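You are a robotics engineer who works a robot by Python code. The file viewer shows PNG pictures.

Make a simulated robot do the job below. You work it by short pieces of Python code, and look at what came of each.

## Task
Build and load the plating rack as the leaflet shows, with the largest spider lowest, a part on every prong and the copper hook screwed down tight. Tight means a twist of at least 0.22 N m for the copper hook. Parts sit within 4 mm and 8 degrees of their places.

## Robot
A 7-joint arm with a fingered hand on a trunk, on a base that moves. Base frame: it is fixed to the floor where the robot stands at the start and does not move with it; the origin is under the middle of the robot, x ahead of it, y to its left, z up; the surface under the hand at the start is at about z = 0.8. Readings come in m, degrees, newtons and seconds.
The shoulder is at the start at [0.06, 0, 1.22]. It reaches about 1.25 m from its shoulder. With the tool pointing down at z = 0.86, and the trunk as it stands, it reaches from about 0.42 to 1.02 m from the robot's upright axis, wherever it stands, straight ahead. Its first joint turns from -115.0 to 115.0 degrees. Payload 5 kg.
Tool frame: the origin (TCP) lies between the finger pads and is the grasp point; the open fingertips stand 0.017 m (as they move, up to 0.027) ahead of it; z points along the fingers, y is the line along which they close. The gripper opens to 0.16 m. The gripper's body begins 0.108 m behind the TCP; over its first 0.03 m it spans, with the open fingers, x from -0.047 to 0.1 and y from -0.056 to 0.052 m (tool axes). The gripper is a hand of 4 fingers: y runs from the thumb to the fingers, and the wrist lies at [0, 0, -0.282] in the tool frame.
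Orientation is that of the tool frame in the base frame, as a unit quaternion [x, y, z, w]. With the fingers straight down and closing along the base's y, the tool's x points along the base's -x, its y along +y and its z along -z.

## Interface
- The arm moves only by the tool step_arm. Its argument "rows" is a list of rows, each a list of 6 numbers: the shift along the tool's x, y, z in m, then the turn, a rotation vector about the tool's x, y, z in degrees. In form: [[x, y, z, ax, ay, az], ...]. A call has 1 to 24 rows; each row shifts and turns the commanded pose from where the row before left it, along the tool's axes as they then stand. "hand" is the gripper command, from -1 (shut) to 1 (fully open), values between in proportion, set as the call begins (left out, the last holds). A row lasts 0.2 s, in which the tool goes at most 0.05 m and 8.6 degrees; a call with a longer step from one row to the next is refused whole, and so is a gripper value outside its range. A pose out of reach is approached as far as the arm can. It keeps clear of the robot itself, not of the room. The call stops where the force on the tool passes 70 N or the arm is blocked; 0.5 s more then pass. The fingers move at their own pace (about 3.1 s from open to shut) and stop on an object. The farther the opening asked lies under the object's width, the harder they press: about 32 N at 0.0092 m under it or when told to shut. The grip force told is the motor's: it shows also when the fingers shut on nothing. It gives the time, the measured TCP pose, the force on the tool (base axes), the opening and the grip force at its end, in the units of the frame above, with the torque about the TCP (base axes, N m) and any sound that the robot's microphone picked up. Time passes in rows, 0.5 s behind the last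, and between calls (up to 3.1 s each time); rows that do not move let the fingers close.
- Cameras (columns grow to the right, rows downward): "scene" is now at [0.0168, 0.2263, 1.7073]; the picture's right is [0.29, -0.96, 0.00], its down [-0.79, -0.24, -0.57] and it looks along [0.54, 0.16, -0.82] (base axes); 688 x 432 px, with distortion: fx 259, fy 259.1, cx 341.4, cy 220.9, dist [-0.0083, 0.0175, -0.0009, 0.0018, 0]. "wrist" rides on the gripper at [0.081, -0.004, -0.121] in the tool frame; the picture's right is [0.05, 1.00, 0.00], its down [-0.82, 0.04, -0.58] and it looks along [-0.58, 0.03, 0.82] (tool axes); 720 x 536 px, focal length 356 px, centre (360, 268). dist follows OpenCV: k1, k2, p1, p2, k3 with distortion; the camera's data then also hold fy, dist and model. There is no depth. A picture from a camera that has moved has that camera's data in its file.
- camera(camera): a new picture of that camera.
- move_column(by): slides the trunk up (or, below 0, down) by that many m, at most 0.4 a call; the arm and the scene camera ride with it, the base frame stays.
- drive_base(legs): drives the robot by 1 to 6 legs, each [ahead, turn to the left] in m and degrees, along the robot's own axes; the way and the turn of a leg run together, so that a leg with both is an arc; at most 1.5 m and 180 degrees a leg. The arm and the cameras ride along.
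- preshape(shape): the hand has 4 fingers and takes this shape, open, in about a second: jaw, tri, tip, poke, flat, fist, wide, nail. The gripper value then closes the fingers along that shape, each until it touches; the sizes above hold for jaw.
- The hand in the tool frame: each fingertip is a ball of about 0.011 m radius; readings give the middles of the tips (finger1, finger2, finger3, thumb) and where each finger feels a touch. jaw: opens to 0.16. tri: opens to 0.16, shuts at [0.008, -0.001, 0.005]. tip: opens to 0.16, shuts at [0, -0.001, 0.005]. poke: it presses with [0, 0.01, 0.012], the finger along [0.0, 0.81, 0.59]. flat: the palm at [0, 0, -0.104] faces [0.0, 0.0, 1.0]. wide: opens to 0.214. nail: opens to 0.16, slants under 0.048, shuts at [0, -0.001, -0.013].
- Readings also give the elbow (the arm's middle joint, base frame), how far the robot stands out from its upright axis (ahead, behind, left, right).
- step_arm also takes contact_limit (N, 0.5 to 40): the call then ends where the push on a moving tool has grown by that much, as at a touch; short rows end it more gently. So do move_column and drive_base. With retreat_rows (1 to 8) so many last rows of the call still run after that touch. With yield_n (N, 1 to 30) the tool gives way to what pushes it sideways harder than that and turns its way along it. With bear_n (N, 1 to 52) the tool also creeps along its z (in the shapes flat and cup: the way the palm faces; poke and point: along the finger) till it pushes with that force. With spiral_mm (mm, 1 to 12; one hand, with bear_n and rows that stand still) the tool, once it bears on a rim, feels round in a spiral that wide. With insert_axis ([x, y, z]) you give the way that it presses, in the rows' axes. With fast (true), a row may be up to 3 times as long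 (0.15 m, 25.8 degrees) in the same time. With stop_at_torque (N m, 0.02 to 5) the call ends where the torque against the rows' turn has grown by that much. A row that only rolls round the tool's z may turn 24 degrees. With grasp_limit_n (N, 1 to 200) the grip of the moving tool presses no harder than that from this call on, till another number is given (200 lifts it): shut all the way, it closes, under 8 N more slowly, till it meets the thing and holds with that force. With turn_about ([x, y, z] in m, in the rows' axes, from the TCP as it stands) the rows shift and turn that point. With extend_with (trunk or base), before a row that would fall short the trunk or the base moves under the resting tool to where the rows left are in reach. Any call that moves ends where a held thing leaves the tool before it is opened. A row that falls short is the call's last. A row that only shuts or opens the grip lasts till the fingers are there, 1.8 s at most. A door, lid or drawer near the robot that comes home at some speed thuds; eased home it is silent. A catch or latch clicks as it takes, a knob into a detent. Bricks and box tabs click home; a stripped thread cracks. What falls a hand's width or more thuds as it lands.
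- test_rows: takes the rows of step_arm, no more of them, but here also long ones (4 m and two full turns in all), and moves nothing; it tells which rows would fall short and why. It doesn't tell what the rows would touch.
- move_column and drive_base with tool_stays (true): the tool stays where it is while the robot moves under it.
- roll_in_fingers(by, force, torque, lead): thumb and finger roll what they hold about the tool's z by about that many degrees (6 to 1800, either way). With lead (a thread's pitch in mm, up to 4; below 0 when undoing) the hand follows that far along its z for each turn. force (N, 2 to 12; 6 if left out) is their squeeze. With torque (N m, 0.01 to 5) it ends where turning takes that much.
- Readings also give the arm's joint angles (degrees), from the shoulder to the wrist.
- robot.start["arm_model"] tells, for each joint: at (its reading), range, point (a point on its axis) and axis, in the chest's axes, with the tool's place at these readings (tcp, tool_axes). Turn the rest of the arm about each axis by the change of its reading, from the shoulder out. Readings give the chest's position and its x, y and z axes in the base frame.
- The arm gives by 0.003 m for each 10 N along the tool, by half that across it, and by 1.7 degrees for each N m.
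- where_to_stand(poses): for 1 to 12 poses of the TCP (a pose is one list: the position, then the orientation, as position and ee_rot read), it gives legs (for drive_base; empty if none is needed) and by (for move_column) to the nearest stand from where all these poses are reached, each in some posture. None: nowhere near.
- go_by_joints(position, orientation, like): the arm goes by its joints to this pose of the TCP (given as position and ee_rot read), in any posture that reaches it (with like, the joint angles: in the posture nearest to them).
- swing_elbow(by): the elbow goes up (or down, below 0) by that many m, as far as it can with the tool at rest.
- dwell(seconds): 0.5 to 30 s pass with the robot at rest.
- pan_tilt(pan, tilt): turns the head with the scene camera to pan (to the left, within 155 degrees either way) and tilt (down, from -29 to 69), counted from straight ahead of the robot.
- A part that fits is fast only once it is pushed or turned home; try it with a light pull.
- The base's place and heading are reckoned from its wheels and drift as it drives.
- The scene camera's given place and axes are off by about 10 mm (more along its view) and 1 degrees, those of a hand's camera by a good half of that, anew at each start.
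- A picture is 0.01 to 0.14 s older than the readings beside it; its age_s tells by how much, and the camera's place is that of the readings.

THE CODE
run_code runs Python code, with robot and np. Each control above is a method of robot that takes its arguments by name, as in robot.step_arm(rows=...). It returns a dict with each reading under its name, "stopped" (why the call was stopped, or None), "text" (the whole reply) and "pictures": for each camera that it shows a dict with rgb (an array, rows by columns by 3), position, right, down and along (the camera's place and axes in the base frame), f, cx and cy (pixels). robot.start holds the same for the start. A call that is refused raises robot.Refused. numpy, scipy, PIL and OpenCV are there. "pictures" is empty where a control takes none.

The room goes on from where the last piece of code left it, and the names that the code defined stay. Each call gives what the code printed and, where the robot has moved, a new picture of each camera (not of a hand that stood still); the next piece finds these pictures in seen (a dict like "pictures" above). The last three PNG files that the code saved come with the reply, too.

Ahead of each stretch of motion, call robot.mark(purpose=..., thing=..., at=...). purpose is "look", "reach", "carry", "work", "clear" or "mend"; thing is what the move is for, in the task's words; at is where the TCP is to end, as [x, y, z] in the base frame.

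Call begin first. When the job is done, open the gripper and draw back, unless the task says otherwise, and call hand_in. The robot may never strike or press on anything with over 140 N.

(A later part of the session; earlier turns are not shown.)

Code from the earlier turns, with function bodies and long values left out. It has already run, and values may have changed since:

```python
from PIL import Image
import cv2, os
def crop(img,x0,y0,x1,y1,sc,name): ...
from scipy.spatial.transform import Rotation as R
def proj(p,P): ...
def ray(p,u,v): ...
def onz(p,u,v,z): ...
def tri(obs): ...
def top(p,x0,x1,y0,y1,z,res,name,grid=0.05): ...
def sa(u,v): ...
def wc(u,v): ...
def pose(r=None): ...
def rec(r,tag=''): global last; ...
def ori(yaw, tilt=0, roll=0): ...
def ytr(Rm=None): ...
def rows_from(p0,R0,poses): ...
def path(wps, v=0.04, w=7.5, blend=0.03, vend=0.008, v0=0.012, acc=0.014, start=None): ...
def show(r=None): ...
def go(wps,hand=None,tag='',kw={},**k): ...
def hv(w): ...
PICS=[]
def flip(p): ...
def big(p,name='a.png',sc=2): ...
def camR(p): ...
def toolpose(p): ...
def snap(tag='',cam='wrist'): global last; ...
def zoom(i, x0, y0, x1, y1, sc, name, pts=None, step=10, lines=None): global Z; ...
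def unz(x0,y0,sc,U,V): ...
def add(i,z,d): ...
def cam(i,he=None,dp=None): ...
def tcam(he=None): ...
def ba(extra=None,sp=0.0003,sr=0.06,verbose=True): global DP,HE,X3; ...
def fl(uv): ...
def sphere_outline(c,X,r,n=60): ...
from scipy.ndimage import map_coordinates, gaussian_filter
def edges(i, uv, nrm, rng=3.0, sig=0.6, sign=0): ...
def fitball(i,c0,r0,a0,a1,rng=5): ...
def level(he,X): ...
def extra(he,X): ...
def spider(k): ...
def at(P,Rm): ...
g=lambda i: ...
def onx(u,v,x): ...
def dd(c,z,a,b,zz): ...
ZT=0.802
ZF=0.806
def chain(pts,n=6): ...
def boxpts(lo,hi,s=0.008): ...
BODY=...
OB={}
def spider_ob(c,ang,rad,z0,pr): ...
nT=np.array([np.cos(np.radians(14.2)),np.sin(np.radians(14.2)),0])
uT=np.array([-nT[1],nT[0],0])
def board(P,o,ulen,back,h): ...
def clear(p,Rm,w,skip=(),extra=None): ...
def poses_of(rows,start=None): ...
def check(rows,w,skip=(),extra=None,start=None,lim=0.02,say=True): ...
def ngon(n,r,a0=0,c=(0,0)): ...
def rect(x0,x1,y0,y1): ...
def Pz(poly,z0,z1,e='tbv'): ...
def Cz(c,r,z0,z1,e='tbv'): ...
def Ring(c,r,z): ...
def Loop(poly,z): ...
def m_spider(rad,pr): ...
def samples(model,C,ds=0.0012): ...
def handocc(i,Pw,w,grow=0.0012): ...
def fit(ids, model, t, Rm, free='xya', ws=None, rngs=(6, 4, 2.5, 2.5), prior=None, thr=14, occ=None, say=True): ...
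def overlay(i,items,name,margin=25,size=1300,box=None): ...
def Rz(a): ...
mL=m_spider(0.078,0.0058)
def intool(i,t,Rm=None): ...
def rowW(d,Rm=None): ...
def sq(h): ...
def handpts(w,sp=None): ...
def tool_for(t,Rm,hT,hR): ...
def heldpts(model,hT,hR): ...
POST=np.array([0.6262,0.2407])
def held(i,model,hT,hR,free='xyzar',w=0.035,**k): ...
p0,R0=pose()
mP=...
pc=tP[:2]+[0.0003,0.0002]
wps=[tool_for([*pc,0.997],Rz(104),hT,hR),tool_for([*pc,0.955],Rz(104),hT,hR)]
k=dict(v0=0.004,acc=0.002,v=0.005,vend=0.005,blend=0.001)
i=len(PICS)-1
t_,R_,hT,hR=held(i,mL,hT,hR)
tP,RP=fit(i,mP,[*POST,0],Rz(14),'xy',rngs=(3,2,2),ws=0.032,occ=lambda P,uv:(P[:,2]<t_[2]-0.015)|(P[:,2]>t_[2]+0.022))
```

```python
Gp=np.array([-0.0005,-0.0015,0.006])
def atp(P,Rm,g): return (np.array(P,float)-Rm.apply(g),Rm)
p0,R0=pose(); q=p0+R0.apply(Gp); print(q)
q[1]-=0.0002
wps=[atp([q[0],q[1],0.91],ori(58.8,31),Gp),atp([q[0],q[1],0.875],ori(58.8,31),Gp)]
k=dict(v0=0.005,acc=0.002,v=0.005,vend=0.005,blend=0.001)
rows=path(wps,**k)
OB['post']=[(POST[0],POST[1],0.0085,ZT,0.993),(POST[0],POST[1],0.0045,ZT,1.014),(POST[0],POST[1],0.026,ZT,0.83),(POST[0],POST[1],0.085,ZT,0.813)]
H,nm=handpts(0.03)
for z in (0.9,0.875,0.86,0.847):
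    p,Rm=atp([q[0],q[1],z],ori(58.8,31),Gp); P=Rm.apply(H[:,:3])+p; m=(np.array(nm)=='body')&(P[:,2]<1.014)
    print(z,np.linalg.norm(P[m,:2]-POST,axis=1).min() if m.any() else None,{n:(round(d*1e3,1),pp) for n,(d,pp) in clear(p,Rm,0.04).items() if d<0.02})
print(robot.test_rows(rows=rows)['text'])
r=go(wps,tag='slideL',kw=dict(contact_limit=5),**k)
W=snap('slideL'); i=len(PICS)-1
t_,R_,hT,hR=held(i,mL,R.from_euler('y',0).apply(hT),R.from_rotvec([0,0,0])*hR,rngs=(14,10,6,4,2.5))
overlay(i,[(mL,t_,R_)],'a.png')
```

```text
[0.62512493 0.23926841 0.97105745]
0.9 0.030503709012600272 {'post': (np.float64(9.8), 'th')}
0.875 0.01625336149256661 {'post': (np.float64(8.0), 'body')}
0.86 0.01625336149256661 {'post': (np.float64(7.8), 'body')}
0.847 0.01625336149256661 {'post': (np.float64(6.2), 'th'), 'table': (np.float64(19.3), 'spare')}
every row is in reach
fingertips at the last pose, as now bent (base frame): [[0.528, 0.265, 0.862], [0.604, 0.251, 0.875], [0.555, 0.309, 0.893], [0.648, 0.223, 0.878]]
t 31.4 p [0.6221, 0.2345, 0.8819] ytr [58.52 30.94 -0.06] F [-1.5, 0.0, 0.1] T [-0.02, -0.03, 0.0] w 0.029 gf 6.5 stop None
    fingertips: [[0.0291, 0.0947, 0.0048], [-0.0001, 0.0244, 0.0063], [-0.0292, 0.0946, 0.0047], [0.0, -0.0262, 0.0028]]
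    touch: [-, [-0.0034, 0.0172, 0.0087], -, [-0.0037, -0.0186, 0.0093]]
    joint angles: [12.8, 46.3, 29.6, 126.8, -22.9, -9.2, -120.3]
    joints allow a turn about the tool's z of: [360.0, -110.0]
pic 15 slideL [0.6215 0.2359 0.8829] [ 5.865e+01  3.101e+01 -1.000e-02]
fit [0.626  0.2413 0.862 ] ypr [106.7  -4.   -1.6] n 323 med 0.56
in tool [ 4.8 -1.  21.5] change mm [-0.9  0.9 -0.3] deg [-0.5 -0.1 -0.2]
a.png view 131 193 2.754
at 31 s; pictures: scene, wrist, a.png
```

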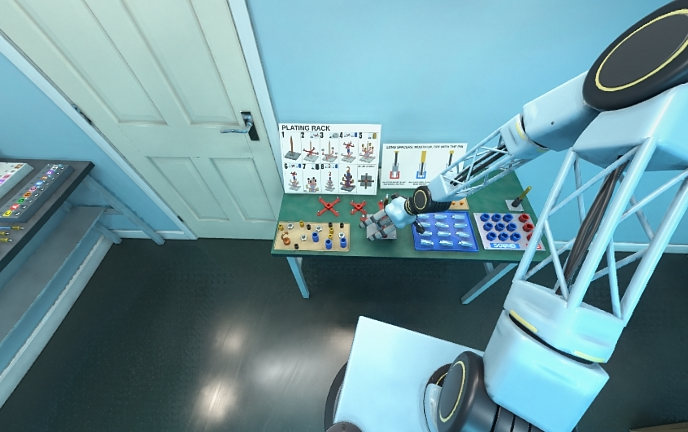

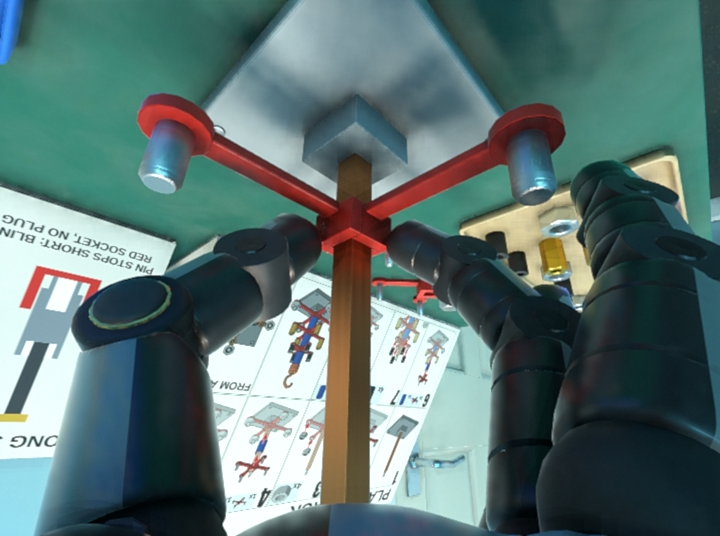

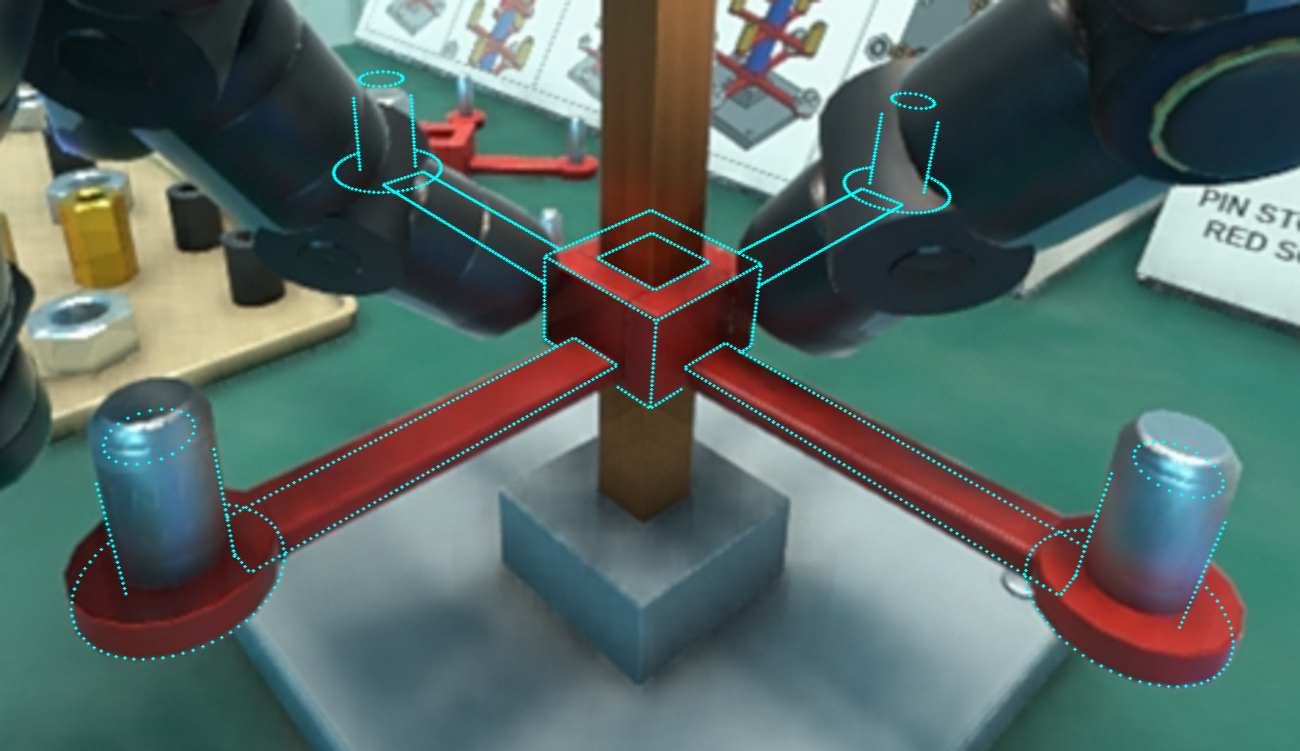

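```python
p0,R0=pose()
r=go([(p0+[0.0002,0,-0.036],R0)],tag='seatL',kw=dict(contact_limit=4),v0=0.005,acc=0.002,v=0.005,vend=0.002)
W=snap('seatL'); i=len(PICS)-1
t_,R_=fit(i,mL,[*POST,0.830],Rz(104),'xyzar',ws=0.03,occ=lambda P,uv:np.linalg.norm(P[:,:2]-POST,axis=1)>0.012)
overlay(i,[(mL,t_,R_),(mP,np.r_[POST,0],Rz(14))],'a.png',box=(110,180,620,470))
```

```text
t 33.6 p [0.6201, 0.235, 0.8514] ytr [58.64 30.91  0.07] F [-3.4, -4.2, 0.6] T [-0.03, 0.0, -0.03] w 0.0281 gf 5.4 stop stopped in row 9: the force on the tool changed by as much as was asked; the commanded pose now lies on the row's line, as far along as the tool got
    fingertips: [[0.0305, 0.0937, 0.0047], [-0.0001, 0.022, 0.0051], [-0.0303, 0.0928, 0.0048], [0.0, -0.0262, 0.0028]]
    touch: [-, [-0.0048, 0.0166, 0.0096], -, [-0.0049, -0.0188, 0.0091]]
    joint angles: [11.4, 49.5, 27.5, 126.0, -21.1, -11.7, -123.4]
    joints allow a turn about the tool's z of: [350.0, -150.0]
    stopped in row 9: the force on the tool changed by as much as was asked; the commanded pose now lies on the row's line, as far along as the tool got
pic 16 seatL [0.6208 0.2339 0.8513] [58.66 30.85 -0.06]
fit [0.6265 0.2402 0.8302] ypr [104.5   0.2   0.6] n 408 med 0.39
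a.png view 110 180 2.549
at 34 s; pictures: scene, wrist, a.png
```

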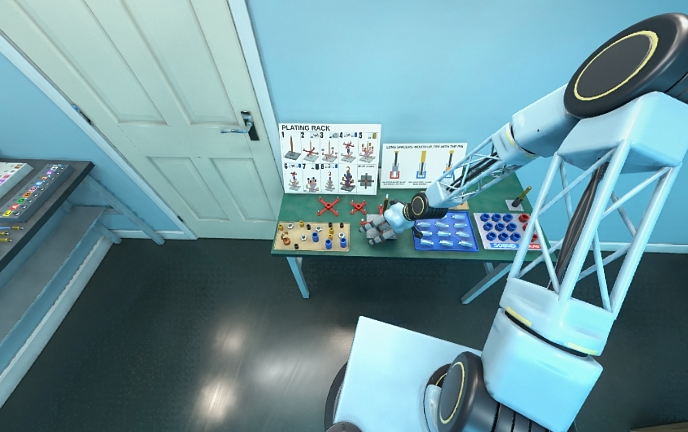

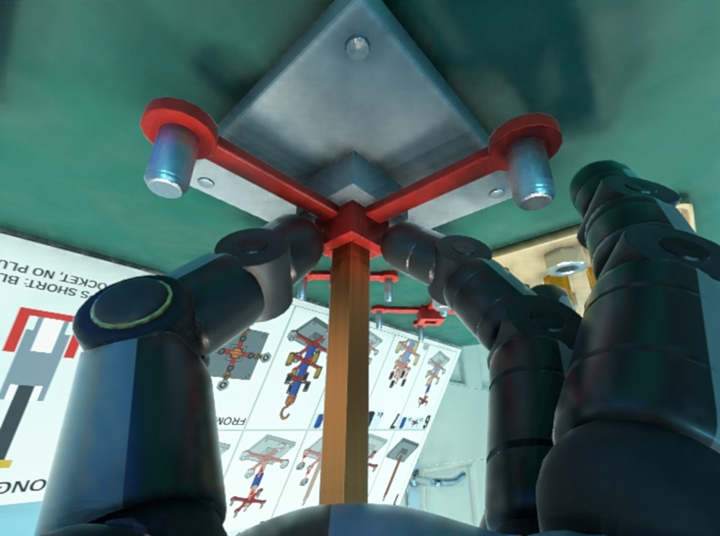

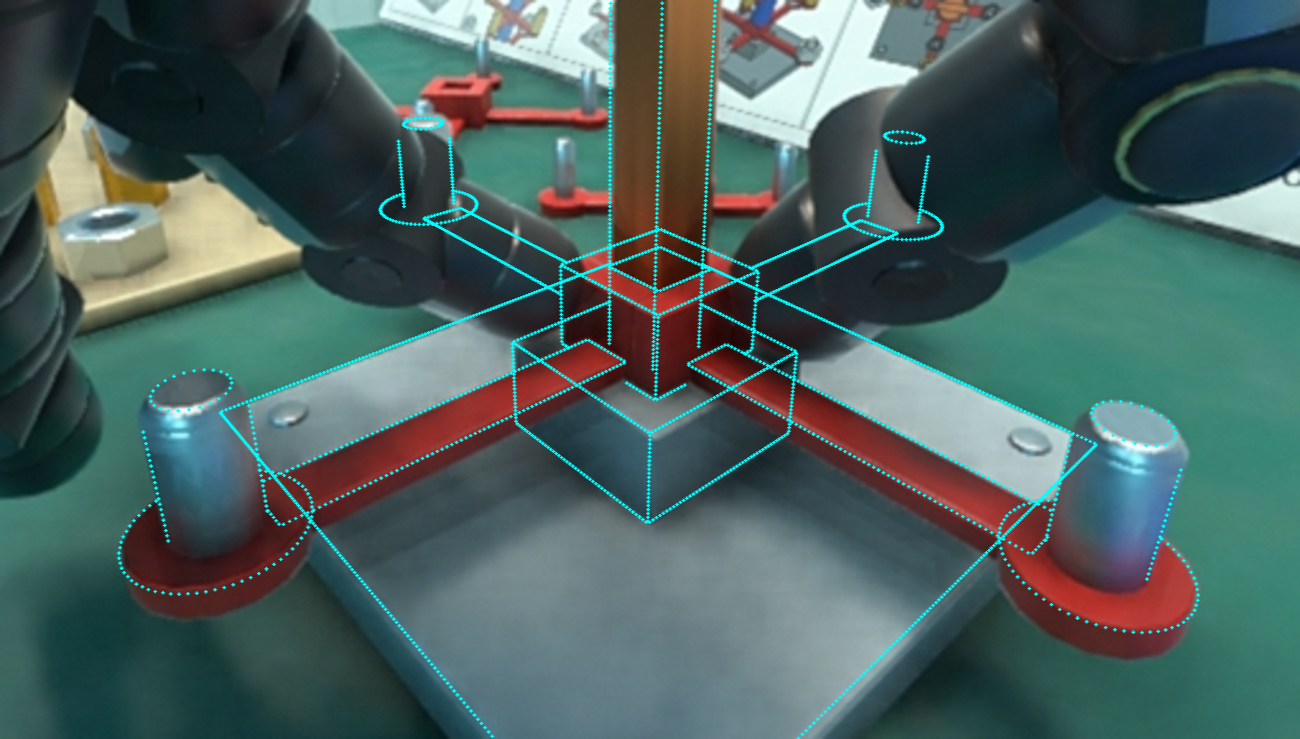

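```python
def m_nut(af=0.0238,h=0.013): return [Pz(ngon(6,af/2/np.cos(np.pi/6)),0,h-0.0012,'v'),Pz(ngon(6,af/2/np.cos(np.pi/6)),0,0.0005,'b'),Loop(ngon(6,af/2/np.cos(np.pi/6)),h-0.0008),Ring((0,0),0.0072,h)]
mN=m_nut()
for j in range(len(PICS)): PICS[j]['w']=0.16 if j==0 else (0.05 if j<6 else 0.044 if j<10 else 0.03)
def fit_multi(ids,model,t,angs,free='xya',**k):
    best=None
    for a in angs:
        try: t1,R1=fit(ids,model,t,Rz(a),free,say=False,**k)
        except Exception as e: continue
        s=score(ids,model,t1,R1)
        if best is None or s>best[0]: best=(s,t1,R1)
    print('best',round(best[0],1),np.round(best[1],4),np.round(best[2].as_euler('ZYX',degrees=True),1)); return best[1:]
def score(ids,model,t,Rm):
    S=[]
    for i in ([ids] if np.isscalar(ids) else ids):
        c=cam(i); P,T=samples(model,Rm.inv().apply(c['position']-t)); Pw=Rm.apply(P)+t
        uv=proj(c,Pw); tg=proj(c,Pw+Rm.apply(T)*1e-4)-uv; tg/=np.linalg.norm(tg,axis=1)[:,None]; n=np.c_[-tg[:,1],tg[:,0]]
        ok=(uv[:,0]>4)&(uv[:,0]<715)&(uv[:,1]>4)&(uv[:,1]<531)&~handocc(i,Pw,PICS[i].get('w',0.05))
        if not ok.any(): continue
        img=PICS[i]['p']['rgb'].astype(float); g=lambda q:np.stack([map_coordinates(img[...,c],[q[:,1],q[:,0]],order=1,mode='nearest') for c in range(3)],1)
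        S.append(np.minimum(60,np.linalg.norm(g(uv[ok]+n[ok]*0.8)-g(uv[ok]-n[ok]*0.8),axis=1)))
    return np.concatenate(S).mean()
PART={}
for n,ids in (('N1',[2,3,7]),('N2',[2,3]),('N3',[2,3,0]),('N4',[2,3])):
    PART[n]=fit_multi(ids,mN,[*X3[n][:2],0.805],range(0,60,10),'xyza',rngs=(2.5,2,2))
overlay(3,[(mN,*PART[n]) for n in PART],'a.png'); overlay(7,[(mN,*PART['N1'])],'b.png')
```

```text
best 43.2 [0.5233 0.6037 0.8057] [49.5  0.   0. ]
best 50.3 [0.5432 0.4847 0.8061] [16.4  0.   0. ]
best 45.6 [0.5375 0.3851 0.8057] [-18.1   0.    0. ]
best 46.2 [0.4856 0.5289 0.8064] [57.7  0.   0. ]
a.png view 191 319 4.483
b.png view 113 266 9
at 34 s; pictures: a.png, b.png
```

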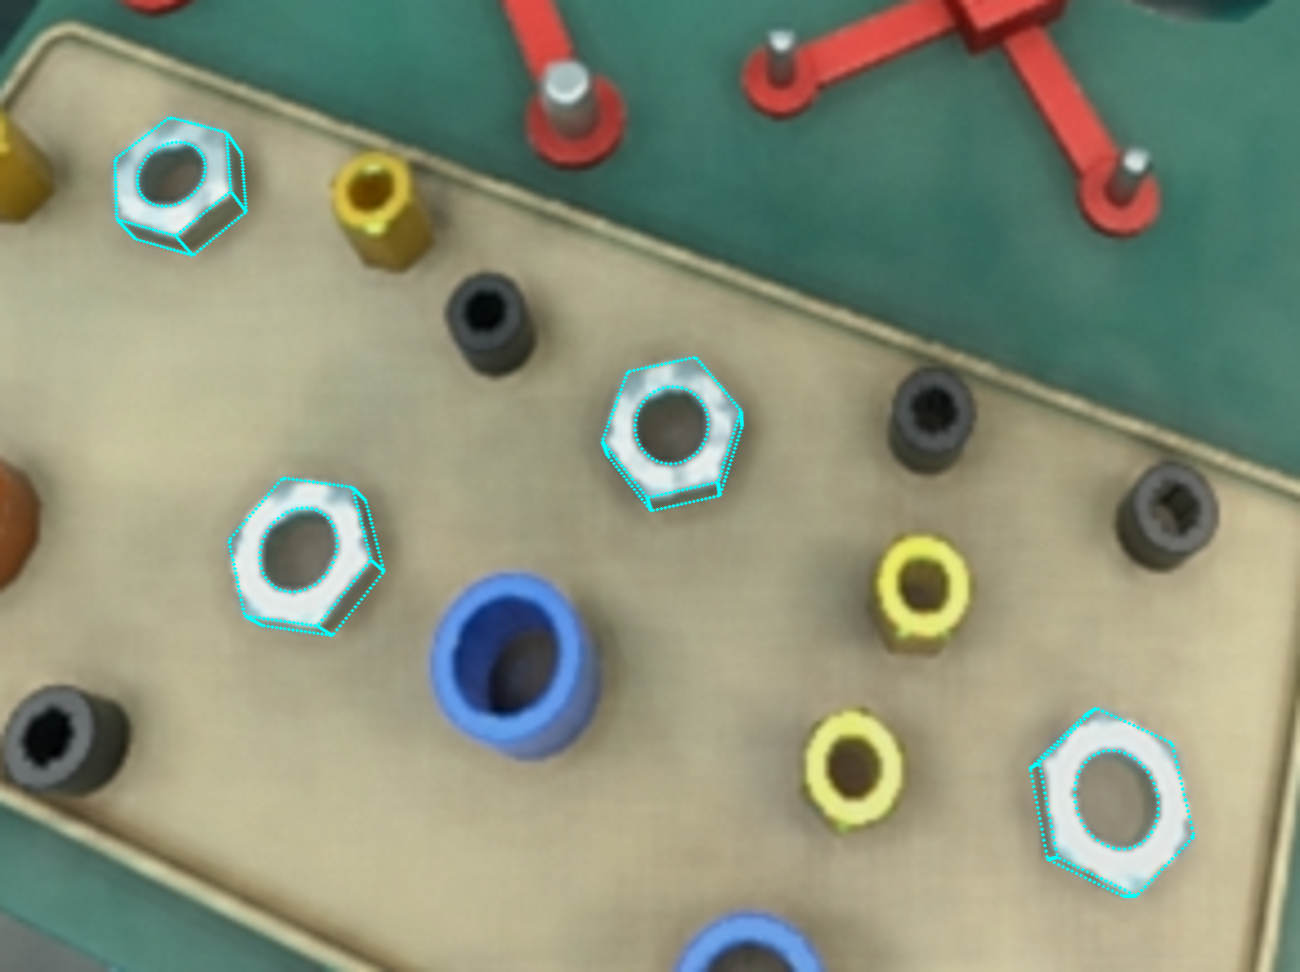

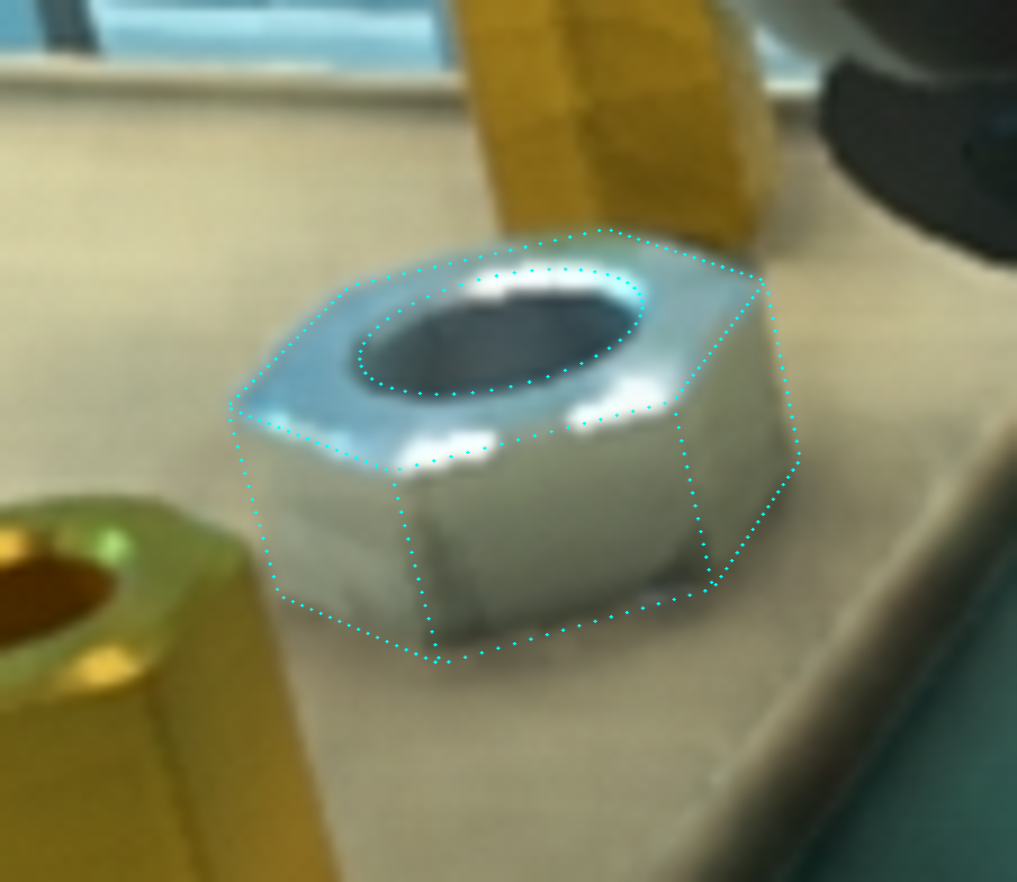

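```python
def leaf(i,u0,u1,v0,v1,res=0.0002):
    o=np.array([0.7983,0.2926,ZT]); d=nT*0.155+np.array([0,0,0.258]); d/=np.linalg.norm(d)
    U,V=np.meshgrid(np.arange(u1,u0,-res),np.arange(v1,v0,-res)); P=o+U.ravel()[:,None]*uT+V.ravel()[:,None]*d
    uv=proj(cam(i),P).reshape(U.shape+(2,)).astype(np.float32); return cv2.remap(PICS[i]['p']['rgb'],uv[...,0],uv[...,1],cv2.INTER_CUBIC)
Image.fromarray(np.hstack([leaf(j,0,0.1,0.02,0.13,0.00022) for j in (2,12,13)])).save('a.png')
Image.fromarray(np.hstack([leaf(j,0.09,0.18,0.0,0.14,0.0002) for j in (5,8,14)])).save('b.png')
```

```text
at 34 s; pictures: a.png, b.png
```

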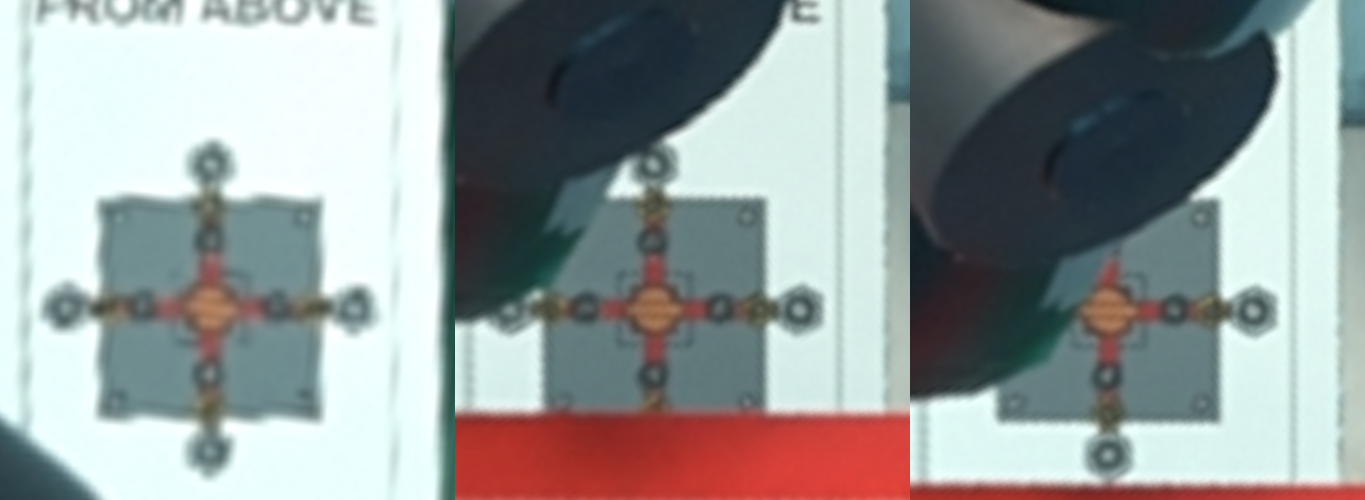

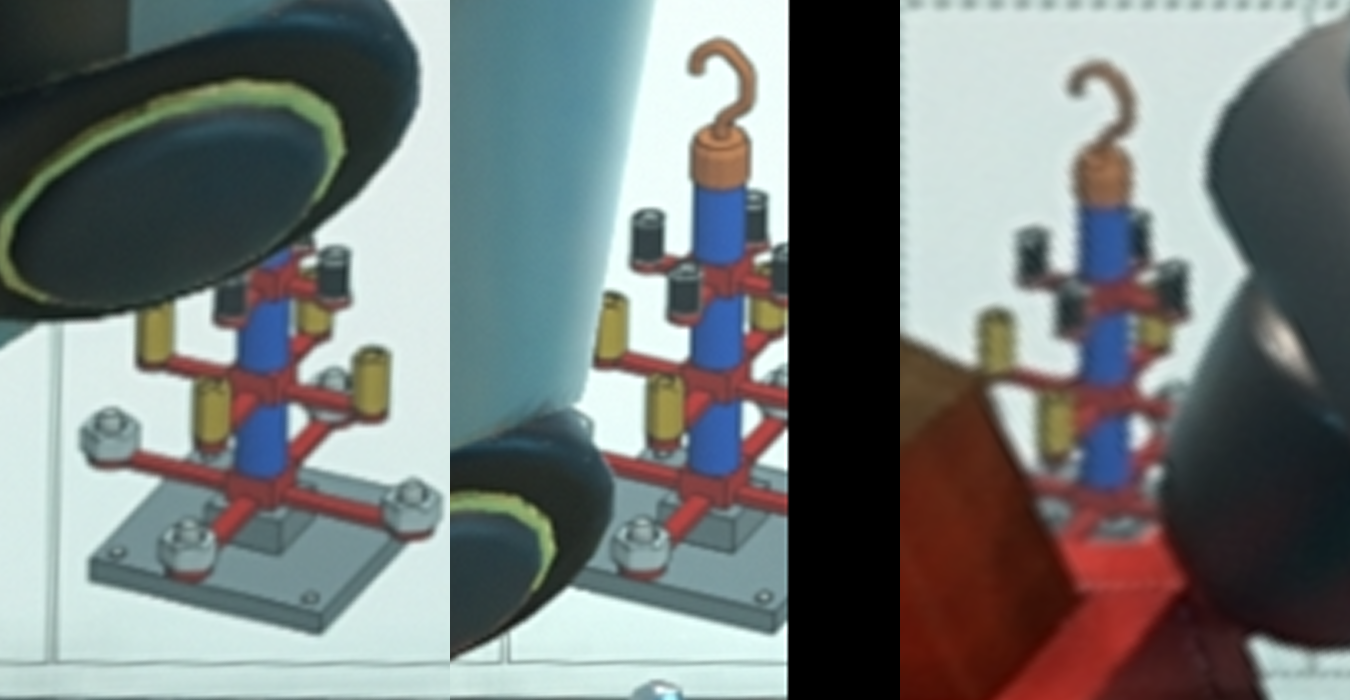

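```python
def handpts(w,sp=None):
    f2=chain([(0,w/2+0.010,0.0063,0.011),(0,w/2+0.0275,-0.013,0.0125),(0,0.0628+(w-0.05)*0.15,-0.054,0.014),(0,0.037,-0.108,0.014)],8)
    th=chain([(0,-w/2-0.0127,0.004,0.013),(0,-w/2-0.0225,-0.0186,0.015),(0,-0.0664-(w-0.05)*0.15,-0.057,0.017),(0,-0.04,-0.11,0.018)],8)
    th+=[np.array([x,-w/2-0.0175,0.0185,0.001]) for x in (-0.009,0.009)]
    S=[]
    for x in (0.03,-0.03):
        for a in ((min(w,0.05),0.022,0.0) if sp is None else sp):
            y=0.094+0.6*a; z=np.interp(a,[0,0.02,0.044,0.05],[0.005,-0.001,-0.012,-0.015]); u=a/0.05
            S+=chain([(x,y,z,0.012),(x,0.093+0.012*u,-0.019-0.011*u,0.0135),(x,0.073+0.0056*u,-0.057-0.004*u,0.015),(x,0.037,-0.108,0.015)],6)
    P=np.r_[np.array(f2),np.array(th),np.array(S),BODY]; nm=['f2']*len(f2)+['th']*len(th)+['spare']*len(S)+['body']*len(BODY)
    return P,nm
OB['spL']=spider_ob(POST,14,0.078,0.830,0.006)
def worst(p,Rm,w,skip=()):
    c=clear(p,Rm,w,skip); n=min(c,key=lambda k:c[k][0]); return '%5.1f %s/%s'%(c[n][0]*1e3,n,c[n][1])
def prong(k,rad): a=np.radians(14+90*k); return POST+rad*np.array([np.cos(a),np.sin(a)])
PN=['far','left','near','right']
for n in ('N1','N2','N3','N4'):
    t,Rm=PART[n]; a=Rm.as_euler('ZYX',degrees=True)[0]%60
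    print(n,[(round(y),worst(*at(t+[0,0,0.014],ori(y)),0.033,skip=(n,'table'))) for y in a+np.arange(-240,121,60)])
for k in range(4):
    print(PN[k],[(y,worst(*at([*prong(k,0.078),0.834+0.014],ori(y)),0.033,skip=('spL',))) for y in range(-226,135,30)])
```

```text
N1 [(-191, '-10.4 N4/spare'), (-131, '-12.9 Y4/th'), (-71, '-19.3 hook/th'), (-11, '  4.4 Y1/th'), (49, '-10.5 Y4/f2'), (109, '-17.3 hook/spare'), (169, '-10.4 N4/spare')]
N2 [(-224, ' -4.8 B3/spare'), (-164, '-10.9 N3/spare'), (-104, '-10.9 B1/th'), (-44, '  5.1 B1/th'), (16, ' -8.7 K3/f2'), (76, '-12.0 K4/spare'), (136, ' -4.8 B3/spare')]
N3 [(-198, '-11.7 Y2/th'), (-138, '-10.0 Y3/th'), (-78, '-17.5 B3/th'), (-18, '-13.3 Y2/f2'), (42, '-21.1 B1/spare'), (102, '-14.9 B3/f2'), (162, '-11.7 Y2/th')]
N4 [(-182, '-16.6 Y3/spare'), (-122, ' -7.2 K2/spare'), (-62, ' -0.6 Y1/f2'), (-2, '-16.6 hook/spare'), (58, '-19.9 hook/spare'), (118, '  4.3 Y1/th'), (178, '-16.6 Y3/spare')]
far [(-226, '-14.5 post/spare'), (-196, '  9.2 post/body'), (-166, ' 19.5 post/body'), (-136, '  9.1 post/body'), (-106, '  2.9 post/body'), (-76, '-10.8 post/th'), (-46, '  2.9 post/body'), (-16, '  6.0 post/body'), (14, ' -5.0 post/body'), (44, '  9.2 post/body'), (74, '-14.5 post/spare'), (104, ' -5.2 post/f2'), (134, '-14.5 post/spare')]
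left [(-226, '  9.2 post/body'), (-196, '-14.5 post/spare'), (-166, ' -5.2 post/f2'), (-136, '-14.5 post/spare'), (-106, '  9.2 post/body'), (-76, ' 18.0 spS/spare'), (-46, '  9.1 post/body'), (-16, '  2.9 post/body'), (14, '-10.8 post/th'), (44, ' -5.1 B3/spare'), (74, ' -4.9 B3/spare'), (104, ' -5.0 post/body'), (134, '  9.2 post/body')]
near [(-226, '  2.9 post/body'), (-196, '  6.0 post/body'), (-166, ' -5.0 post/body'), (-136, '  9.2 post/body'), (-106, '-14.5 post/spare'), (-76, ' -5.2 post/f2'), (-46, '-14.5 post/spare'), (-16, '  9.2 post/body'), (14, ' 19.5 post/body'), (44, '  9.1 post/body'), (74, '  2.9 post/body'), (104, '-10.8 post/th'), (134, '  2.9 post/body')]
right [(-226, '  9.1 post/body'), (-196, '  2.9 post/body'), (-166, '-10.8 post/th'), (-136, '  2.9 post/body'), (-106, '  6.0 post/body'), (-76, ' -5.0 post/body'), (-46, '  9.2 post/body'), (-16, '-14.5 post/spare'), (14, ' -5.2 post/f2'), (44, '-14.5 post/spare'), (74, '  9.2 post/body'), (104, ' 19.5 post/body'), (134, '  9.1 post/body')]
at 34 s; pictures: none, as the robot has not moved
```

```python
def handpts2(w,shape='tip',aims=None):
    def fing(x,w): return chain([(x,w/2+0.010,0.0063,0.011),(x,w/2+0.0275,-0.013,0.0122),(x,0.0628+(w-0.05)*0.15,-0.054,0.014),(x,0.037,-0.108,0.014)],6)
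    def spare(x,a):
        y=0.094+0.6*a; z=np.interp(a,[0,0.02,0.044,0.05],[0.005,-0.001,-0.012,-0.015]); u=a/0.05
        return chain([(x,y,z,0.0115),(x,0.093+0.012*u,-0.019-0.011*u,0.013),(x,0.073+0.0056*u,-0.057-0.004*u,0.015),(x,0.037,-0.108,0.015)],5)
    aims=aims or (w,max(0,w-0.016))
    th=chain([(0,-w/2-0.0127,0.004,0.013),(0,-w/2-0.0225,-0.0186,0.0145),(0,-0.0664-(w-0.05)*0.15,-0.057,0.017),(0,-0.04,-0.11,0.018)],6)+[np.array([x,-w/2-0.0175,0.0185,0.001]) for x in (-0.009,0.009)]
    f2=fing(0,w); S=[]
    for x in (0.03,-0.03):
        act=shape=='jaw' or (shape=='tri' and x>0)
        for a in aims: S+=fing(x,a) if act else spare(x,a)
    return np.r_[np.array(f2),np.array(th),np.array(S),BODY],['f2']*len(f2)+['th']*len(th)+['spare']*len(S)+['body']*len(BODY)
SHAPE='tip'; AIMS=None
_hc={}
def handpts(w,sp=None):
    key=(round(w,4),SHAPE,AIMS)
    if key not in _hc: _hc[key]=handpts2(w,SHAPE,AIMS)
    return _hc[key]
tr=[np.array(q) for q in ((0.5365,0.6615),(0.6095,0.3705),(0.4805,0.339),(0.407,0.6285))]
OB['rim']=[(*(a+(b-a)*t),0.002,ZT,0.8095) for a,b in zip(tr,tr[1:]+tr[:1]) for t in np.linspace(0,1,int(np.linalg.norm(b-a)/0.006))]
def fast(p,Rm,w,skip=()):
    H,nm=handpts(w); P=Rm.apply(H[:,:3])+p; r=H[:,3]; m=P[:,2]-r<0.90
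    near=np.linalg.norm(P[:,:2]-POST,axis=1)-r<0.09; m|=near&(P[:,2]-r<1.03); P=P[m]; r=r[m]; nm=np.array(nm)[m]
    names=[n for n in OB if n not in skip for _ in OB[n]]; C=np.array([c for n in OB if n not in skip for c in OB[n]])
    g=np.linalg.norm(C[:,:2]-p[:2],axis=1)<0.2; C=C[g]; names=np.array(names)[g]
    dr=np.linalg.norm(P[:,None,:2]-C[None,:,:2],axis=2)-C[:,2]; dz=np.maximum(P[:,None,2]-C[:,4],C[:,3]-P[:,None,2])
    d=np.hypot(np.maximum(dr,0),np.maximum(dz,0))+np.minimum(np.maximum(dr,dz),0)-r[:,None]
    a,b=np.unravel_index(d.argmin(),d.shape); best=(d[a,b],names[b]+'/'+nm[a])
    s=nm=='spare'
    if s.any() and (P[s,2]-r[s]).min()-ZF<best[0]: best=((P[s,2]-r[s]).min()-ZF,'floor/spare')
    return best
def scan(t,w,skip,tilts=(0,),rolls=(0,),step=3,thr=0.0015):
    for tl in tilts:
      for ro in rolls:
        ys=np.arange(-240,120,step); v=[fast(*at(t,ori(y,tl,ro)),w,skip) for y in ys]; d=np.array([x[0] for x in v])
        pk=[j for j in range(len(ys)) if d[j]>=d[j-1] and d[j]>d[(j+1)%len(ys)] and d[j]>thr]
        if pk: print('  ',SHAPE,'tilt',tl,'roll',ro,[(int(ys[j]),round(d[j]*1e3,1),str(v[j][1])) for j in pk])
for n in ('N1','N2','N3','N4'):
    t,Rm=PART[n]; print(n,'flats at',np.round(Rm.as_euler('ZYX',degrees=True)[0]%60+np.arange(-240,121,60)))
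    for SHAPE in ('tip','jaw','tri'): scan(t+[0,0,0.014],0.032,(n,),thr=-0.001)
    SHAPE='tip'; scan(t+[0,0,0.015],0.032,(n,),tilts=(-15,15),thr=0); scan(t+[0,0,0.016],0.032,(n,),rolls=(6,),thr=0)
```

```text
N1 flats at [-191. -131.  -71.  -11.   49.  109.  169.]
   tip tilt 0 roll 0 [(-12, np.float64(4.9), 'rim/f2')]
   tip tilt -15 roll 0 [(-12, np.float64(0.0), 'floor/spare')]
   tip tilt 15 roll 0 [(-3, np.float64(0.0), 'floor/spare')]
   tip tilt 0 roll 6 [(-192, np.float64(2.3), 'rim/th'), (-15, np.float64(7.1), 'rim/f2')]
N2 flats at [-224. -164. -104.  -44.   16.   76.  136.]
   tip tilt 0 roll 0 [(-228, np.float64(0.2), 'rim/th'), (-120, np.float64(1.6), 'B1/th'), (-33, np.float64(6.9), 'rim/f2'), (66, np.float64(-0.5), 'B1/f2')]
   tip tilt -15 roll 0 [(-27, np.float64(0.5), 'floor/spare')]
   tip tilt 15 roll 0 [(-231, np.float64(0.5), 'floor/spare'), (-120, np.float64(0.5), 'floor/spare'), (-30, np.float64(0.5), 'floor/spare')]
   tip tilt 0 roll 6 [(-228, np.float64(1.4), 'rim/th'), (-123, np.float64(3.7), 'B1/th'), (-42, np.float64(6.4), 'Y3/th')]
N3 flats at [-198. -138.  -78.  -18.   42.  102.  162.]
   tip tilt 0 roll 0 [(-105, np.float64(0.0), 'spL/spare'), (78, np.float64(1.4), 'B3/f2')]
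   tip tilt 15 roll 0 [(75, np.float64(0.1), 'floor/spare')]
   tip tilt 0 roll 6 [(72, np.float64(3.1), 'B2/f2')]
N4 flats at [-182. -122.  -62.   -2.   58.  118.  178.]
   tip tilt 0 roll 0 [(-219, np.float64(7.7), 'floor/spare'), (-72, np.float64(2.2), 'K3/f2'), (-51, np.float64(2.5), 'Y1/f2'), (-39, np.float64(1.7), 'N1/spare'), (114, np.float64(5.6), 'Y1/th')]
   jaw tilt 0 roll 0 [(-75, np.float64(0.7), 'K3/f2')]
   tri tilt 0 roll 0 [(-72, np.float64(2.1), 'floor/spare'), (-36, np.float64(2.1), 'floor/spare'), (102, np.float64(1.6), 'K3/th')]
   tip tilt -15 roll 0 [(-213, np.float64(0.8), 'floor/spare'), (-63, np.float64(0.8), 'floor/spare'), (-36, np.float64(0.8), 'floor/spare')]
   tip tilt 15 roll 0 [(-222, np.float64(0.8), 'floor/spare'), (-75, np.float64(0.8), 'floor/spare'), (-60, np.float64(0.7), 'rim/spare')]
   tip tilt 0 roll 6 [(-219, np.float64(8.9), 'Y1/th'), (-69, np.float64(5.4), 'Y1/f2'), (-42, np.float64(10.0), 'N1/spare'), (111, np.float64(2.3), 'Y1/th')]
at 34 s; pictures: none, as the robot has not moved
```

```python
def m_hex(af=0.0148,h=0.030): return [Pz(ngon(6,af/2/np.cos(np.pi/6)),0,h-0.001,'v'),Pz(ngon(6,af/2/np.cos(np.pi/6)),0,0.0005,'b'),Loop(ngon(6,af/2/np.cos(np.pi/6)),h-0.0005),Ring((0,0),0.0044,h)]
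def m_tube(ro,ri,h): return [Cz((0,0),ro,0,h),Ring((0,0),ri,h)]
mY=m_hex(); mK=m_tube(0.008,0.0041,0.020); mB=m_tube(0.0126,0.0091,0.042)
for n,ids in (('Y1',[2,3,7]),('Y2',[2,3,0]),('Y3',[2,3]),('Y4',[2,3])): PART[n]=fit_multi(ids,mY,[*X3[n][:2],0.8055],range(0,60,10),'xyza',rngs=(3,2,2))
for n,ids in (('K1',[2,3,0]),('K2',[2,3,0]),('K3',[2,3,7]),('K4',[2,3])): PART[n]=fit(ids,mK,[*X3[n][:2],0.8055],Rz(0),'xyz',rngs=(3,2,2))
for n,ids in (('B1',[2,3,13]),('B2',[2,13,12]),('B3',[2,12,13])): PART[n]=fit(ids,mB,[*X3[n][:2],0.8055],Rz(0),'xyz',rngs=(3,2,2))
MD={'N':mN,'Y':mY,'K':mK,'B':mB}
overlay(2,[(MD[n[0]],*PART[n]) for n in PART],'a.png',size=1500); overlay(7,[(MD[n[0]],*PART[n]) for n in ('Y1','K3')],'b.png'); overlay(12,[(MD[n[0]],*PART[n]) for n in ('B1','B2','B3','K1')],'c.png')
```

```text
best 36.1 [0.5423 0.559  0.8054] [52.3  0.   0. ]
best 45.0 [0.5443 0.4291 0.8049] [58.9  0.   0. ]
best 47.3 [0.5146 0.4248 0.8041] [25.8  0.   0. ]
best 43.2 [0.5025 0.6328 0.8091] [-2.9  0.   0. ]
fit [0.5835 0.3979 0.8065] ypr [0. 0. 0.] n 252 med 0.29
fit [0.5729 0.4436 0.8067] ypr [0. 0. 0.] n 261 med 0.32
fit [0.5383 0.5267 0.8056] ypr [0. 0. 0.] n 235 med 0.34
fit [0.4394 0.5417 0.8062] ypr [0. 0. 0.] n 147 med 0.2
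fit [0.4939 0.4809 0.804 ] ypr [0. 0. 0.] n 408 med 0.4
Traceback (most recent call last):
  File "code38", line 7, in <module>
    for n,ids in (('B1',[2,3,13]),('B2',[2,13,12]),('B3',[2,12,13])): PART[n]=fit(ids,mB,[*X3[n][:2],0.8055],Rz(0),'xyz',rngs=(3,2,2))
                                                                                           ~~^^^
KeyError: 'B2'
at 34 s; pictures: none, as the robot has not moved
```

```python
mB=m_tube(0.0126,0.0091,0.040)
for n,ids in (('B1',[2,3,13]),('B2',[2,13,12]),('B3',[2,12,13])): PART[n]=fit(ids,mB,[*OB[n][0][:2],0.8065],Rz(0),'xyz',rngs=(3,2,2))
MD={'N':mN,'Y':mY,'K':mK,'B':mB}
overlay(2,[(MD[n[0]],*PART[n]) for n in PART],'a.png',size=1500); overlay(7,[(MD[n[0]],*PART[n]) for n in ('Y1','K3')],'b.png'); overlay(12,[(MD[n[0]],*PART[n]) for n in ('B1','B2','B3','K1')],'c.png')
```

```text
fit [0.4939 0.4811 0.8048] ypr [0. 0. 0.] n 399 med 0.39
fit [0.4777 0.4209 0.8038] ypr [0. 0. 0.] n 454 med 0.47
fit [0.4999 0.3675 0.8035] ypr [0. 0. 0.] n 448 med 0.39
a.png view 0 367 4.967
b.png view 0 291 4.556
c.png view 83 332 5.132
at 34 s; pictures: a.png, b.png, c.png
```

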